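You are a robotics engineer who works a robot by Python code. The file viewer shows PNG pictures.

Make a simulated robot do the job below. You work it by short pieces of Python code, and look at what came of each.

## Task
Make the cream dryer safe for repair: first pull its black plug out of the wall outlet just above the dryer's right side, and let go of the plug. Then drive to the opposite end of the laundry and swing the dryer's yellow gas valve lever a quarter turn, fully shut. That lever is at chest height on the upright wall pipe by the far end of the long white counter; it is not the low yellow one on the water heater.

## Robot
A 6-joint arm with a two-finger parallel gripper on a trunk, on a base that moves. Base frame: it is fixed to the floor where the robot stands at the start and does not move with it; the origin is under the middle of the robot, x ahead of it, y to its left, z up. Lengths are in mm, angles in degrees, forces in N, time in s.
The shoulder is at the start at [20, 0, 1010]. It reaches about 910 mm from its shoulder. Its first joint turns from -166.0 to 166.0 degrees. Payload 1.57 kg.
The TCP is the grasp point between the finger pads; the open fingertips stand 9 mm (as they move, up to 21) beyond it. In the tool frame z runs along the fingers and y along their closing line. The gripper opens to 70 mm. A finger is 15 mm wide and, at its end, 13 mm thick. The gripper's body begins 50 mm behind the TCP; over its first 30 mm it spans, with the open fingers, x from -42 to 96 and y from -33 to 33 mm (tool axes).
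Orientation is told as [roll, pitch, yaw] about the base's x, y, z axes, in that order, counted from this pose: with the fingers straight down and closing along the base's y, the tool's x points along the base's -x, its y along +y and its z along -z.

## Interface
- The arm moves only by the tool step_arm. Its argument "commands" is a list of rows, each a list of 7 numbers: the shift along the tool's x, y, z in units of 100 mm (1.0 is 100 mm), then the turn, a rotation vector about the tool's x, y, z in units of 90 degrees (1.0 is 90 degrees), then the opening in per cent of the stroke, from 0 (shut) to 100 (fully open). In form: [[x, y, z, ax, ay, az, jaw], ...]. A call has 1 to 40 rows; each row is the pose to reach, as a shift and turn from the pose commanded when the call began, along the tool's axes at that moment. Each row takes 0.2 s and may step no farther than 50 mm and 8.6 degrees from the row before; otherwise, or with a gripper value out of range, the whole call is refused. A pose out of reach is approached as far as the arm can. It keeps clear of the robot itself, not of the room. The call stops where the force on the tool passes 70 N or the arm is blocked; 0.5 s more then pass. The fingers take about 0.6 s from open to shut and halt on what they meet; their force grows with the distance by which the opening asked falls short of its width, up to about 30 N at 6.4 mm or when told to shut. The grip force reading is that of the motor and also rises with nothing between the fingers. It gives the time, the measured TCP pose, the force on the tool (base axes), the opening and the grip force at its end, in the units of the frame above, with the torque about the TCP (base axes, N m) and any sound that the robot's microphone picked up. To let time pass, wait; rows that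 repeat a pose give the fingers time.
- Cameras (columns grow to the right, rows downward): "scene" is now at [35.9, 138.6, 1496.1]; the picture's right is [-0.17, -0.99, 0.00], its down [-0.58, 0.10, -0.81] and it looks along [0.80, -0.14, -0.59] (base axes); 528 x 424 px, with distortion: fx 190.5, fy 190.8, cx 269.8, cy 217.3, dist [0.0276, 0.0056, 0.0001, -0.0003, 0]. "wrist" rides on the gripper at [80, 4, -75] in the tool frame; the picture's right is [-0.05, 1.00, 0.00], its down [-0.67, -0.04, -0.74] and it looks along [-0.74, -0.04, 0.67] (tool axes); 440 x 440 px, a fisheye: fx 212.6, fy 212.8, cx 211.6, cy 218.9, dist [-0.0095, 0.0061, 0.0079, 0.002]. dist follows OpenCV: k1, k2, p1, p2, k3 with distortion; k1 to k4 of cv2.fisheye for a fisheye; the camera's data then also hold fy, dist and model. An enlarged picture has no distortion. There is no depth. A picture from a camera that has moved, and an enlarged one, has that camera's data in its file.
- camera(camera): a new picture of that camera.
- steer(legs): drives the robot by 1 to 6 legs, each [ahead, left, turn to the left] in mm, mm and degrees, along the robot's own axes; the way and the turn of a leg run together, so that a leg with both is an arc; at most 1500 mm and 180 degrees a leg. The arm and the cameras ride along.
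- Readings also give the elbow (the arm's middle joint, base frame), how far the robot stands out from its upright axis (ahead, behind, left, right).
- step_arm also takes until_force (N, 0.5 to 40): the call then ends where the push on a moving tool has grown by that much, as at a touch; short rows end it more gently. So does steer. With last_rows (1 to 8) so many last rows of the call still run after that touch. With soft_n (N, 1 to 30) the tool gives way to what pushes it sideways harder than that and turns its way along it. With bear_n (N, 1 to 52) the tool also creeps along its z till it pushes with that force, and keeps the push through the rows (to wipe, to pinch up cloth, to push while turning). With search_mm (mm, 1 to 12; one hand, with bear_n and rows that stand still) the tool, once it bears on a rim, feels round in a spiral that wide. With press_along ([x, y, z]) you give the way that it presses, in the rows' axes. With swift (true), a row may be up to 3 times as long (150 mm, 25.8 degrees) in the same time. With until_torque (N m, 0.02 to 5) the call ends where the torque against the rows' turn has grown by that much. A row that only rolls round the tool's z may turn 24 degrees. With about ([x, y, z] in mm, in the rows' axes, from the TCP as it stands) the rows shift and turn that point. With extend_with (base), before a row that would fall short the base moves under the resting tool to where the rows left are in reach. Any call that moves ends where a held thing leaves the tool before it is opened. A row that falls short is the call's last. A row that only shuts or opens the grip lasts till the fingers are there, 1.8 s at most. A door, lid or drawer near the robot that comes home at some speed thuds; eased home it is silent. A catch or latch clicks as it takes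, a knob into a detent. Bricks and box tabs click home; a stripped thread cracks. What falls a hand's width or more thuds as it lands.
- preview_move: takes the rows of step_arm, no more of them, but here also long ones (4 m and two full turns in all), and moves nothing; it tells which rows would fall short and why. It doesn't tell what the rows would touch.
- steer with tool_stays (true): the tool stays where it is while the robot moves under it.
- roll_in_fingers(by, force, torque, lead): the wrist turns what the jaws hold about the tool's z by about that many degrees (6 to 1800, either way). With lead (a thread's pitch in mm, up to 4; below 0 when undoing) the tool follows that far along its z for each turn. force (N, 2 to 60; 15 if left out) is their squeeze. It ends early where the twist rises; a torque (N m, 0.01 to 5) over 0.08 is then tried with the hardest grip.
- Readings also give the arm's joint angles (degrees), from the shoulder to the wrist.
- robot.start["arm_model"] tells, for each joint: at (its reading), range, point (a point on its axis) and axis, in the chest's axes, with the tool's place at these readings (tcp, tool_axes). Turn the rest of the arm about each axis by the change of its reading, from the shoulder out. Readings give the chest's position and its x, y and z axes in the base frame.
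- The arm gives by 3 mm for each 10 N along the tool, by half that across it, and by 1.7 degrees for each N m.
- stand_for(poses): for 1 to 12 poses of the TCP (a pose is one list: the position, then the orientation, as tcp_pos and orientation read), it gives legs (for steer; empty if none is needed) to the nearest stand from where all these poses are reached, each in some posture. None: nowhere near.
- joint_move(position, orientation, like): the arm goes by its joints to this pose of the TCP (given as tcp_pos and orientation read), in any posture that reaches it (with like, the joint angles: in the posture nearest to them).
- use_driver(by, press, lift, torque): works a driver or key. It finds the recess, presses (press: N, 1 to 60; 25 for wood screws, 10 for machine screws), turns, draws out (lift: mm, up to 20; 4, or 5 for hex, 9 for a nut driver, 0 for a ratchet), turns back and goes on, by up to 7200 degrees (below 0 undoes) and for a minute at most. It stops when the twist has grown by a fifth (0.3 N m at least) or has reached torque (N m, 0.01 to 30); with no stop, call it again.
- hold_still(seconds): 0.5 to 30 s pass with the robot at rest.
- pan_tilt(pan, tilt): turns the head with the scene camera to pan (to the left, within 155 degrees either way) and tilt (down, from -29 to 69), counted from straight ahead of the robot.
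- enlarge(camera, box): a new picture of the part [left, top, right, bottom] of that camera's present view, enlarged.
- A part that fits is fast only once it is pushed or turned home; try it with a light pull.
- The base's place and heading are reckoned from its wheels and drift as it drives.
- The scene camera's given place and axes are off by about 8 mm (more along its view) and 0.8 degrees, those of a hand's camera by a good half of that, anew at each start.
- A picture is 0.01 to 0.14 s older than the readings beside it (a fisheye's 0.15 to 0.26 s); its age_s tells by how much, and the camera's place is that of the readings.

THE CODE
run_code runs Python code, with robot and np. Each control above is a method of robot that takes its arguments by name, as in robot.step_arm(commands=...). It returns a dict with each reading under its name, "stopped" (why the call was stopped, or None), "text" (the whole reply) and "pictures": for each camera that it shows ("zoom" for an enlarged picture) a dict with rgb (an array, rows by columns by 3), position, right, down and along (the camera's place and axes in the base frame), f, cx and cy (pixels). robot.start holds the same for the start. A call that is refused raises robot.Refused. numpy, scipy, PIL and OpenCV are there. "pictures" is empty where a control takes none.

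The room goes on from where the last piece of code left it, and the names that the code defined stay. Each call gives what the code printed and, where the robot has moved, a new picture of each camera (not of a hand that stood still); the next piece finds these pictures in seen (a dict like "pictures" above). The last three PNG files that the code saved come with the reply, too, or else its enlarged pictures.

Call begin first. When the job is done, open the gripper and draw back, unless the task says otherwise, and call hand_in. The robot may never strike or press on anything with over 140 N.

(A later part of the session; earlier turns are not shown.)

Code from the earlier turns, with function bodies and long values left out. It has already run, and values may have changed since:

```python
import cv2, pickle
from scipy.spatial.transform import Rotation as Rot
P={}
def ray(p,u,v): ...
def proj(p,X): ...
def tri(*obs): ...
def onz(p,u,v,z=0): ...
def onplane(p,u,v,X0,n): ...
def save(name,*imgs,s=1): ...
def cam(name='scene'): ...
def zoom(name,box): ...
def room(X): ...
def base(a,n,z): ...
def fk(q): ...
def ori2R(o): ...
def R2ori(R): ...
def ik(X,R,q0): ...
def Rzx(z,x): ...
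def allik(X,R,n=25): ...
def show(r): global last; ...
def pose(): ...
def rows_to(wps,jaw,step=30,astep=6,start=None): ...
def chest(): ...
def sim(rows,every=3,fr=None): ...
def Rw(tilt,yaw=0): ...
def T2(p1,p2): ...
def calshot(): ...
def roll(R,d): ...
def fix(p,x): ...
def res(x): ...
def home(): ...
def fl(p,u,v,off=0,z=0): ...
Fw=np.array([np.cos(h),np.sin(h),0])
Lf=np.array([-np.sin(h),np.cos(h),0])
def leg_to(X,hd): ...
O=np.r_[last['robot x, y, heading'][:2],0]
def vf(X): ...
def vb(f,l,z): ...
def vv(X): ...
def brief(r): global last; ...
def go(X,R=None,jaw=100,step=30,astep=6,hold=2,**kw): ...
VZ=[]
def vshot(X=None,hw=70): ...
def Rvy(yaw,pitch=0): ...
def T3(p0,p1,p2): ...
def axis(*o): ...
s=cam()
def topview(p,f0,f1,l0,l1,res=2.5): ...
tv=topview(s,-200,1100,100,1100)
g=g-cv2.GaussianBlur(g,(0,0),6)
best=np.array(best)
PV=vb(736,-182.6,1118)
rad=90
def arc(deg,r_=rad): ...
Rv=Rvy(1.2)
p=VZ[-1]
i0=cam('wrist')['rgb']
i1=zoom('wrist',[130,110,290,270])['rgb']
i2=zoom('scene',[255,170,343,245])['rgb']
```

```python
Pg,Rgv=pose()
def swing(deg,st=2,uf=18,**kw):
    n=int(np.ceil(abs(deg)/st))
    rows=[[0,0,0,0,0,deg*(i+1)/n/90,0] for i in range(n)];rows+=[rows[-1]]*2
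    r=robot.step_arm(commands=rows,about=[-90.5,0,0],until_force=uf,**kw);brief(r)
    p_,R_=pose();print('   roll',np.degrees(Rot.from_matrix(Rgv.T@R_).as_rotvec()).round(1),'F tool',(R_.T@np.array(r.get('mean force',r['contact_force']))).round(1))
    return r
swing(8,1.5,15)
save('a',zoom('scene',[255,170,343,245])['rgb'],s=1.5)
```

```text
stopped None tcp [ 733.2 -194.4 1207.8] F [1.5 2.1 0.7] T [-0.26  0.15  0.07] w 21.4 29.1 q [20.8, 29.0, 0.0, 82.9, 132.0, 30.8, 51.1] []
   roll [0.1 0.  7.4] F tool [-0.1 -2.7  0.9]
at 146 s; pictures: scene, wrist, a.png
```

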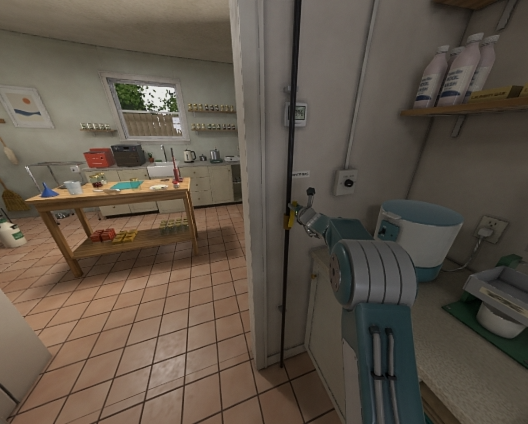

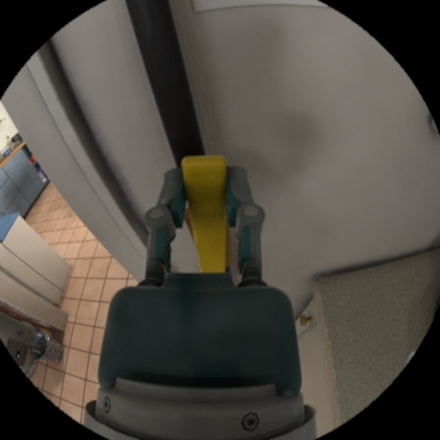

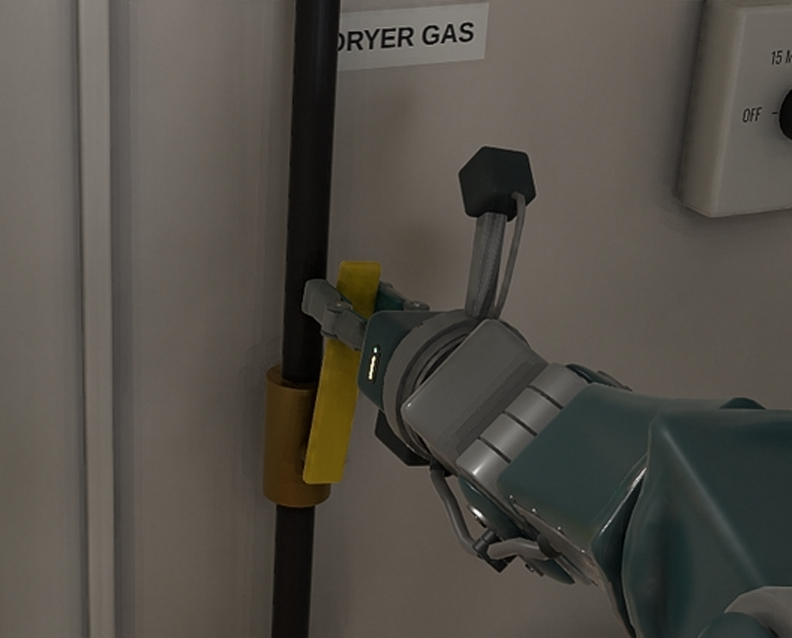

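```python
for d in (20,20,20,14):
    r=swing(d,2.5,15)
    if r['stopped'] or np.linalg.norm(r['contact_force'])>15: break
save('a',zoom('scene',[260,175,348,250])['rgb'],s=1.5)
```

```text
stopped None tcp [ 733.1 -224.1 1198. ] F [1.7 3.8 1.2] T [-0.18 -0.07  0.02] w 21.4 28.8 q [23.6, 31.3, 0.0, 80.6, 128.2, 32.8, 74.5] []
   roll [ 0.4 -0.  27.5] F tool [-1.2 -3.6  1.2]
stopped None tcp [ 734.5 -247.9 1179.6] F [0.9 4.3 2.6] T [-0.04  0.    0.22] w 21.4 29.2 q [25.9, 34.1, 0.0, 79.1, 126.7, 35.4, 95.2] []
   roll [ 0.4 -0.2 47.6] F tool [-2.1 -5.2  1.2]
stopped None tcp [ 734.4 -264.  1153.3] F [0.4 7.6 1.7] T [-0.08  0.01 -0.03] w 21.4 29.1 q [27.3, 36.9, 0.0, 78.8, 127.6, 38.2, 113.3] []
   roll [ 0.5 -0.2 67.6] F tool [-6.1 -4.1  0.7]
stopped None tcp [ 735.1 -270.2 1133.3] F [1.3 4.8 3. ] T [-0.13  0.06  0.2 ] w 21.4 29.0 q [27.8, 38.6, 0.0, 79.5, 129.6, 40.0, 124.7] []
   roll [ 0.5 -0.2 81.7] F tool [-5.6 -4.1  0.4]
at 154 s; pictures: scene, wrist, a.png
```

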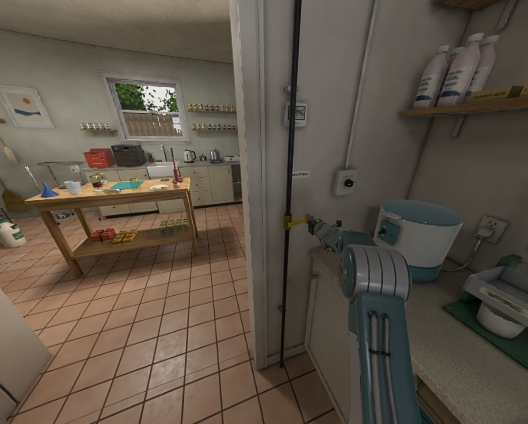

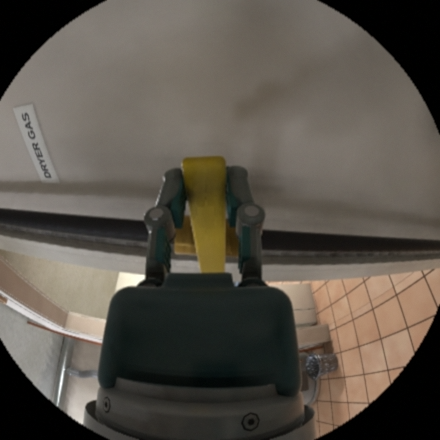

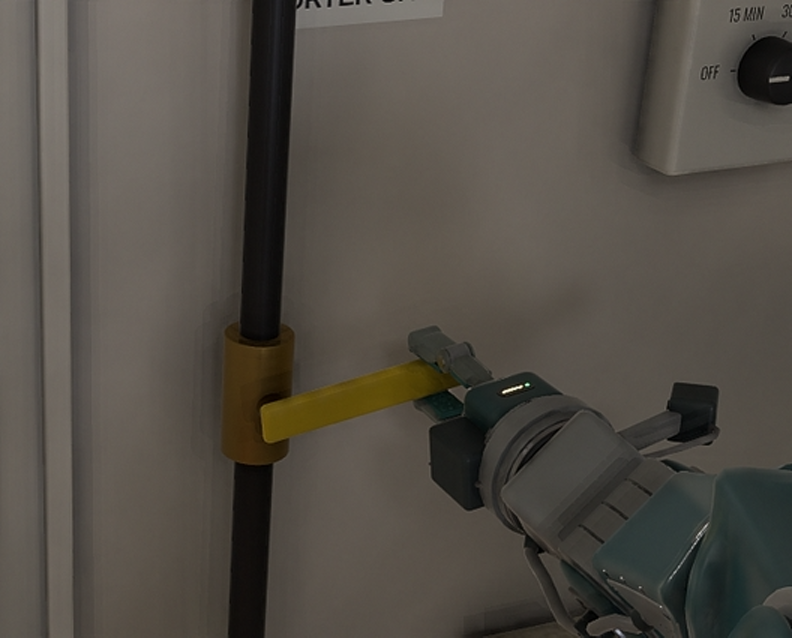

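```python
for i in range(4):
    r=swing(5 if i==0 else 3,0.75,9)
    p_,R_=pose();ft=R_.T@np.array(r.get('mean force',r['contact_force']))
    if r['stopped'] or ft[1]<-11: break
r=robot.hold_still(seconds=1);brief(r);print(pose()[1].T@np.array(r['mean force']))
save('a',zoom('scene',[260,175,348,250])['rgb'],s=1.5)
```

```text
stopped None tcp [ 735.4 -271.4 1125.1] F [1.4 4.9 2.1] T [-0.08 -0.01 -0.1 ] w 21.4 28.5 q [27.8, 39.1, 0.0, 79.8, 130.3, 40.6, 128.5] []
   roll [ 0.6 -0.1 86.4] F tool [-5.3 -3.7  1.7]
stopped None tcp [ 735.7 -270.9 1120.1] F [1.3 5.1 4.7] T [ 0.1  -0.18  0.06] w 21.4 29.1 q [27.8, 39.5, 0.0, 80.1, 131.1, 41.0, 130.7] []
   roll [ 0.7  0.1 89.6] F tool [-4.8 -5.2  1.5]
stopped None tcp [ 735.5 -269.6 1121.3] F [ 1.6  5.2 11.4] T [-0.65  0.09  0.25] w 22.0 29.2 q [27.8, 39.8, 0.0, 80.0, 131.6, 41.5, 131.9] []
   roll [ 0.9  0.1 91.3] F tool [ -4.9 -11.2   1.3]
stopped None tcp [ 735.5 -269.6 1121.3] F [ 1.5  4.3 11.3] T [-0.55 -0.01  0.19] w 22.0 29.5 q [27.8, 39.8, 0.0, 80.1, 131.9, 41.5, 131.9] []
[ -5.099 -11.176   1.622]
at 160 s; pictures: scene, wrist, a.png
```

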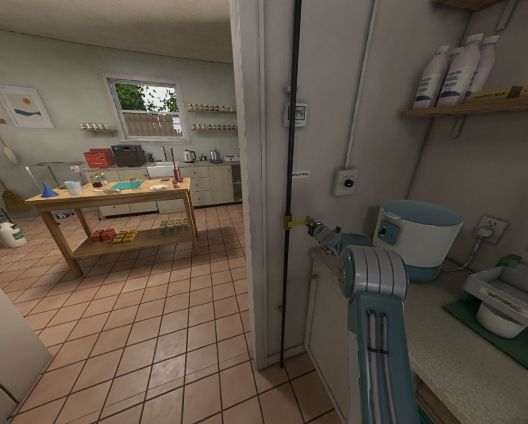

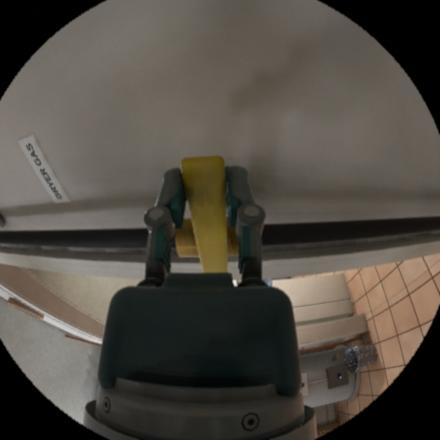

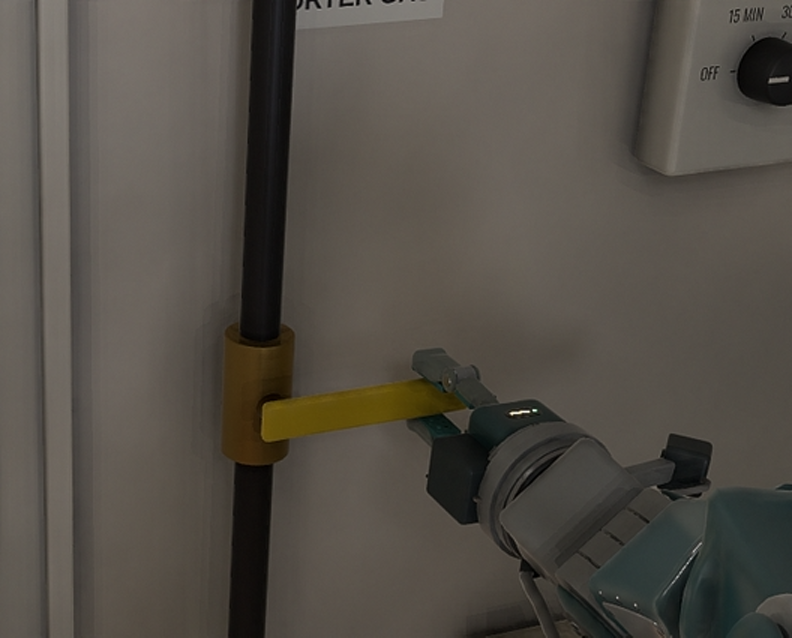

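```python
r=robot.step_arm(commands=[[0,0,0,0,0,0,j] for j in (28,36,46,60,70,70)]);brief(r)
p_,R_=pose()
go(p_-R_[:,2]*70,R_,jaw=70,step=10)
go(vb(620,-225,1140),Rv,jaw=100,step=20,astep=8)
i0=vshot(vb(738,-225,1118),75)
P['z20']=zoom('scene',[260,180,340,250])
save('a',i0,s=2)
save('b',P['z20']['rgb'],s=1.5)
```

```text
stopped None tcp [ 736.6 -271.3 1119.9] F [ 0.1 -0.  -0.4] T [0. 0. 0.] w 49.2 0.1 q [27.8, 39.5, 0.0, 80.3, 131.8, 41.5, 131.5] []
stopped None tcp [ 665.2 -276.1 1113.2] F [-0.2  0.8  0.2] T [0.01 0.03 0.01] w 49.2 0.1 q [31.7, 31.3, 0.0, 95.5, 131.9, 47.8, 129.5] []
stopped None tcp [ 620.  -225.1 1140. ] F [-1.1  0.7  0.8] T [-0.03  0.01 -0.03] w 69.9 0.0 q [29.0, 20.4, 0.0, 108.5, 137.2, 47.9, 31.8] []
at 168 s; pictures: scene, wrist, a.png, b.png
```

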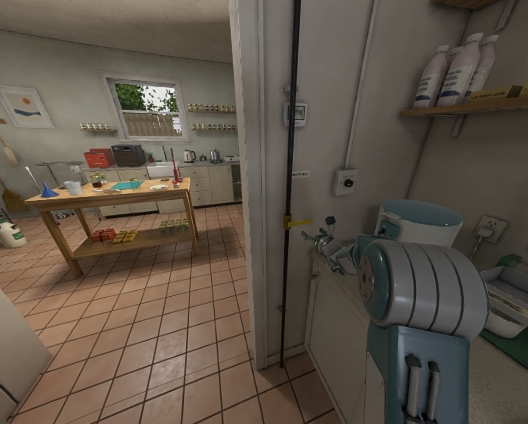

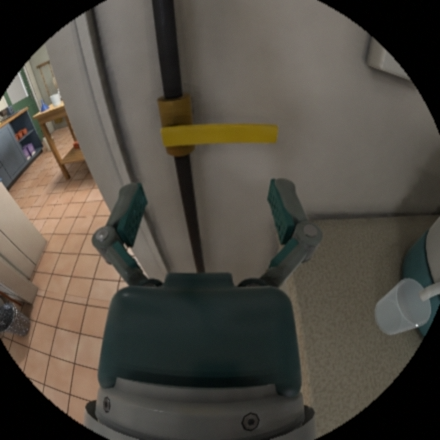

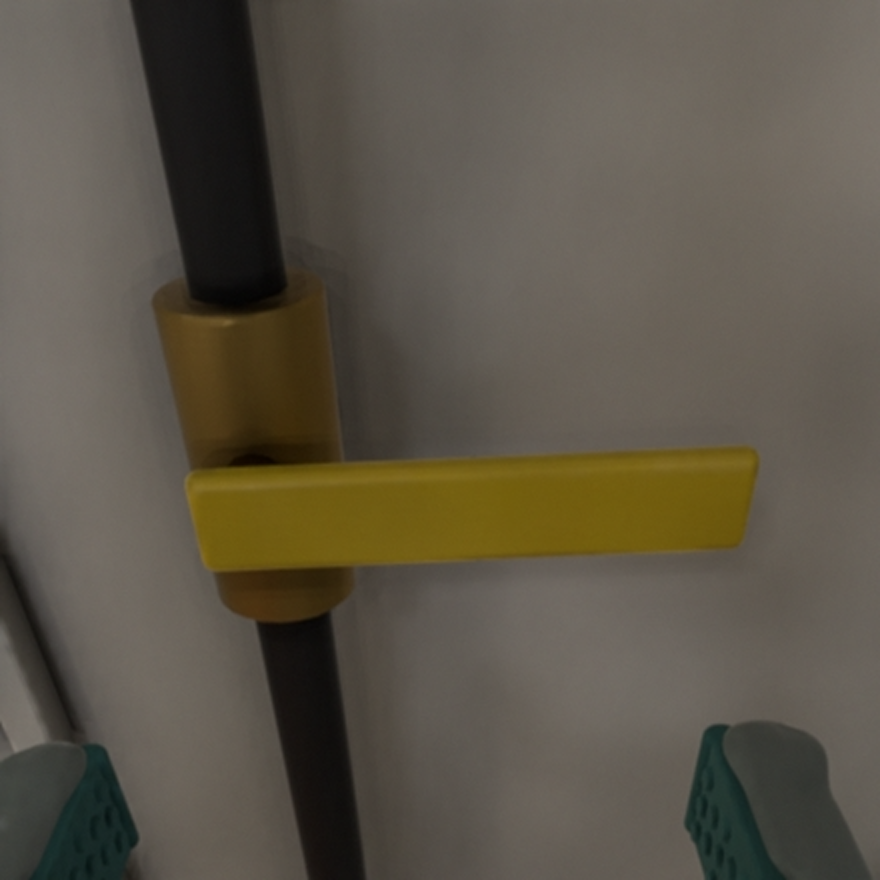

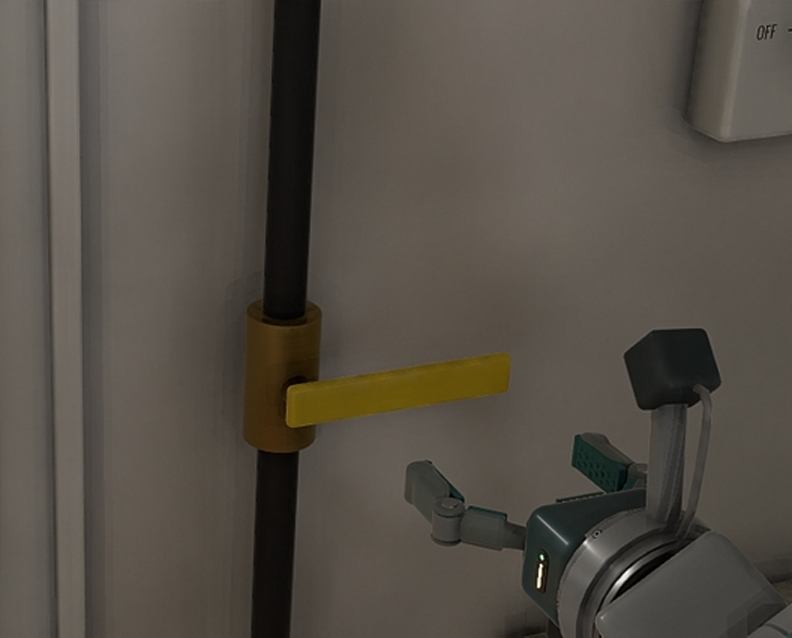

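```python
p=VZ[-1];n_=Rv[:,2]
def pl(uv,f): return vf(onplane(p,uv[0]/2,uv[1]/2,vb(f,-183,0),n_))
l1,l2=pl((215,571),738),pl((735,547),738);p1,p2=pl((189,2),774),pl((336,878),774)
dl=l2-l1;dp=p1-p2
print(l1,l2,p1,p2,'angle lever-pipe',np.degrees(np.arccos(dl@dp/np.linalg.norm(dl)/np.linalg.norm(dp))))
go(vb(540,-200,1190),Rv,jaw=100,step=20)
robot.hold_still(seconds=2)
zA=zoom('scene',[250,170,338,245])
robot.pan_tilt(pan=155,tilt=12);sb=cam();u,v=proj(sb,base(760,-380,980));print(u,v)
zB=zoom('scene',[u-44,v-35,u+44,v+35])
save('a',sb['rgb'],zA['rgb'],s=1.5);save('b',zB['rgb'],s=2)
```

```text
[ 737.811 -173.961 1110.407] [ 740.269 -291.325 1108.999] [ 774.02  -183.978 1200.535] [ 773.944 -180.312  969.735] angle lever-pipe 89.7765219715786
stopped None tcp [ 539.9 -200.  1189.5] F [-0.2 -1.4  0.8] T [ 0.01 -0.04 -0.02] w 69.9 0.0 q [31.8, 5.0, 0.0, 120.4, 131.7, 47.0, 37.5] []
264.6924000962955 202.45619240768818
at 175 s; pictures: scene, wrist, a.png, b.png
```

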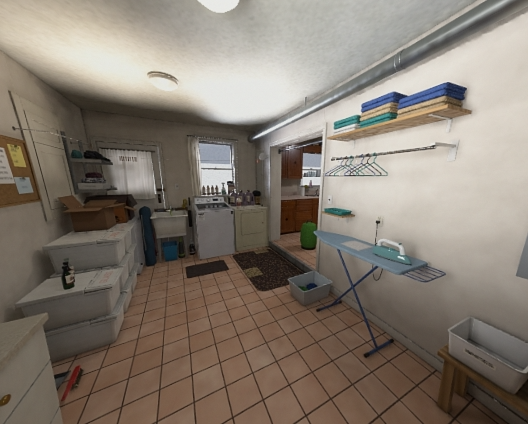

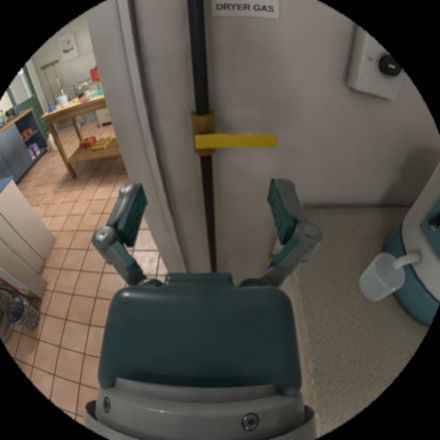

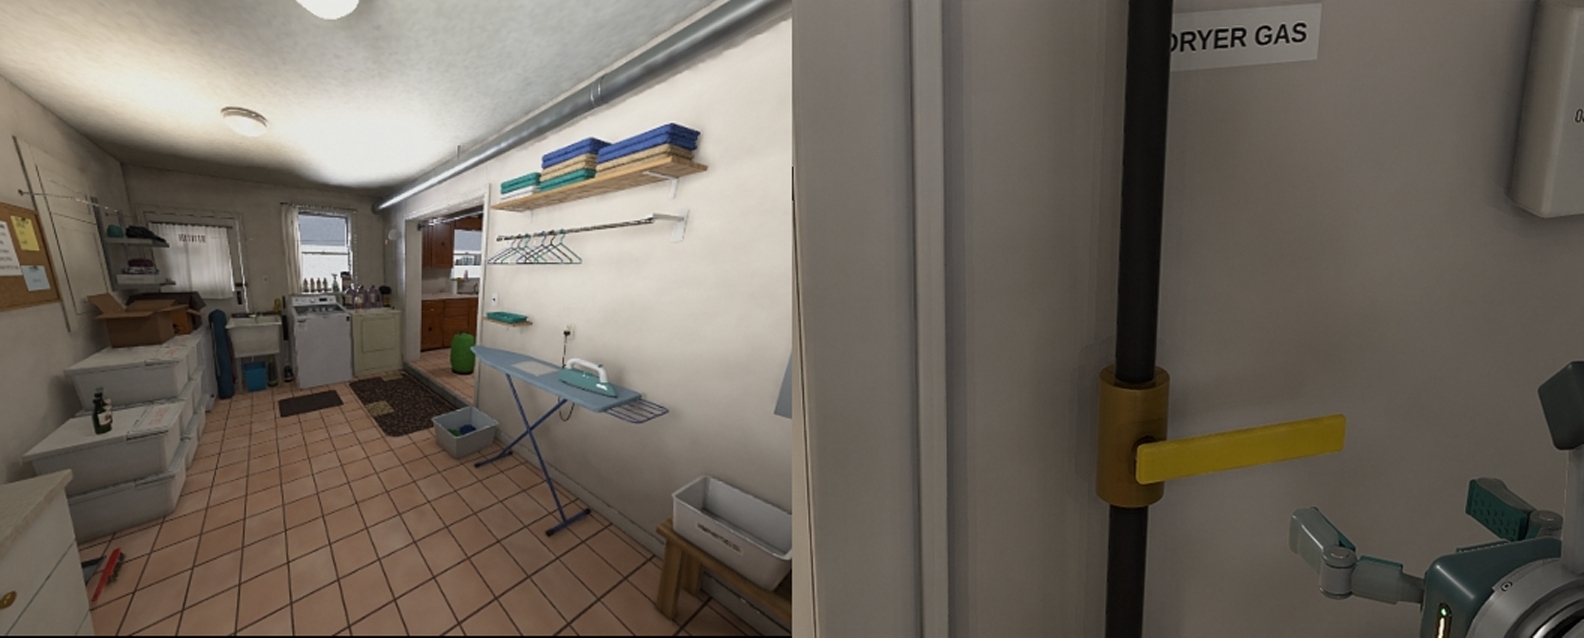

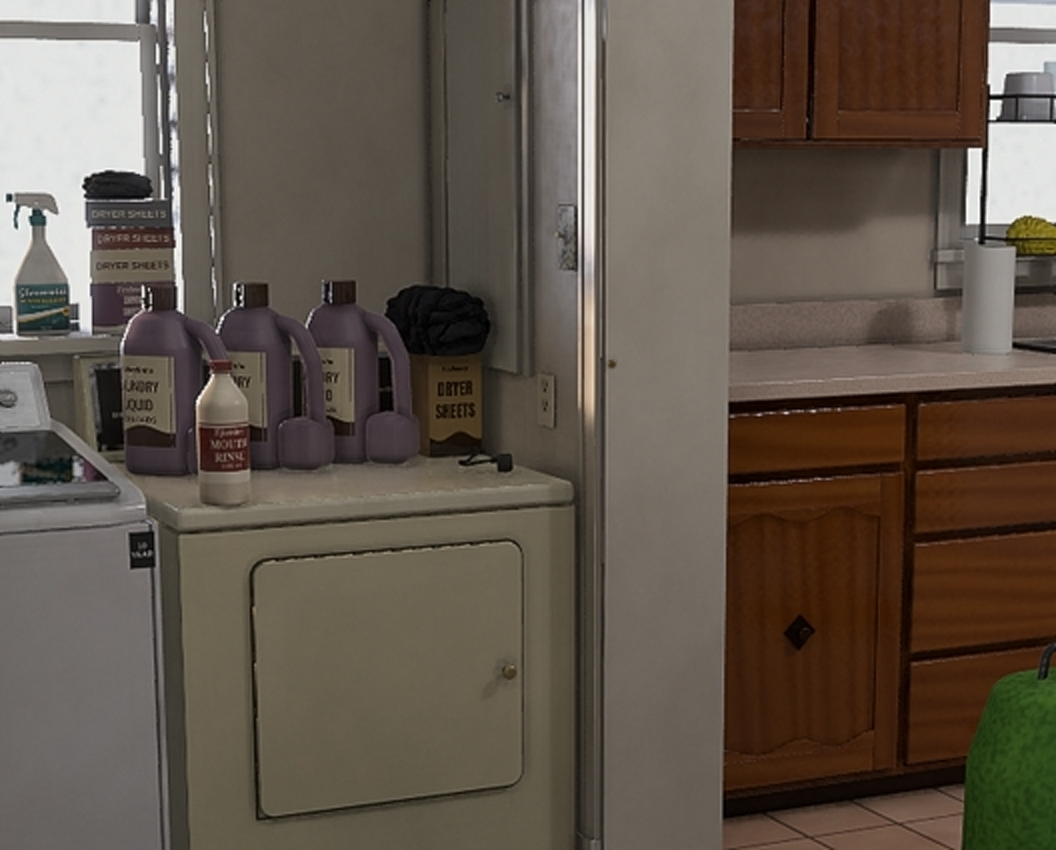

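Request:
hand_in()

```text
Handed in.
```

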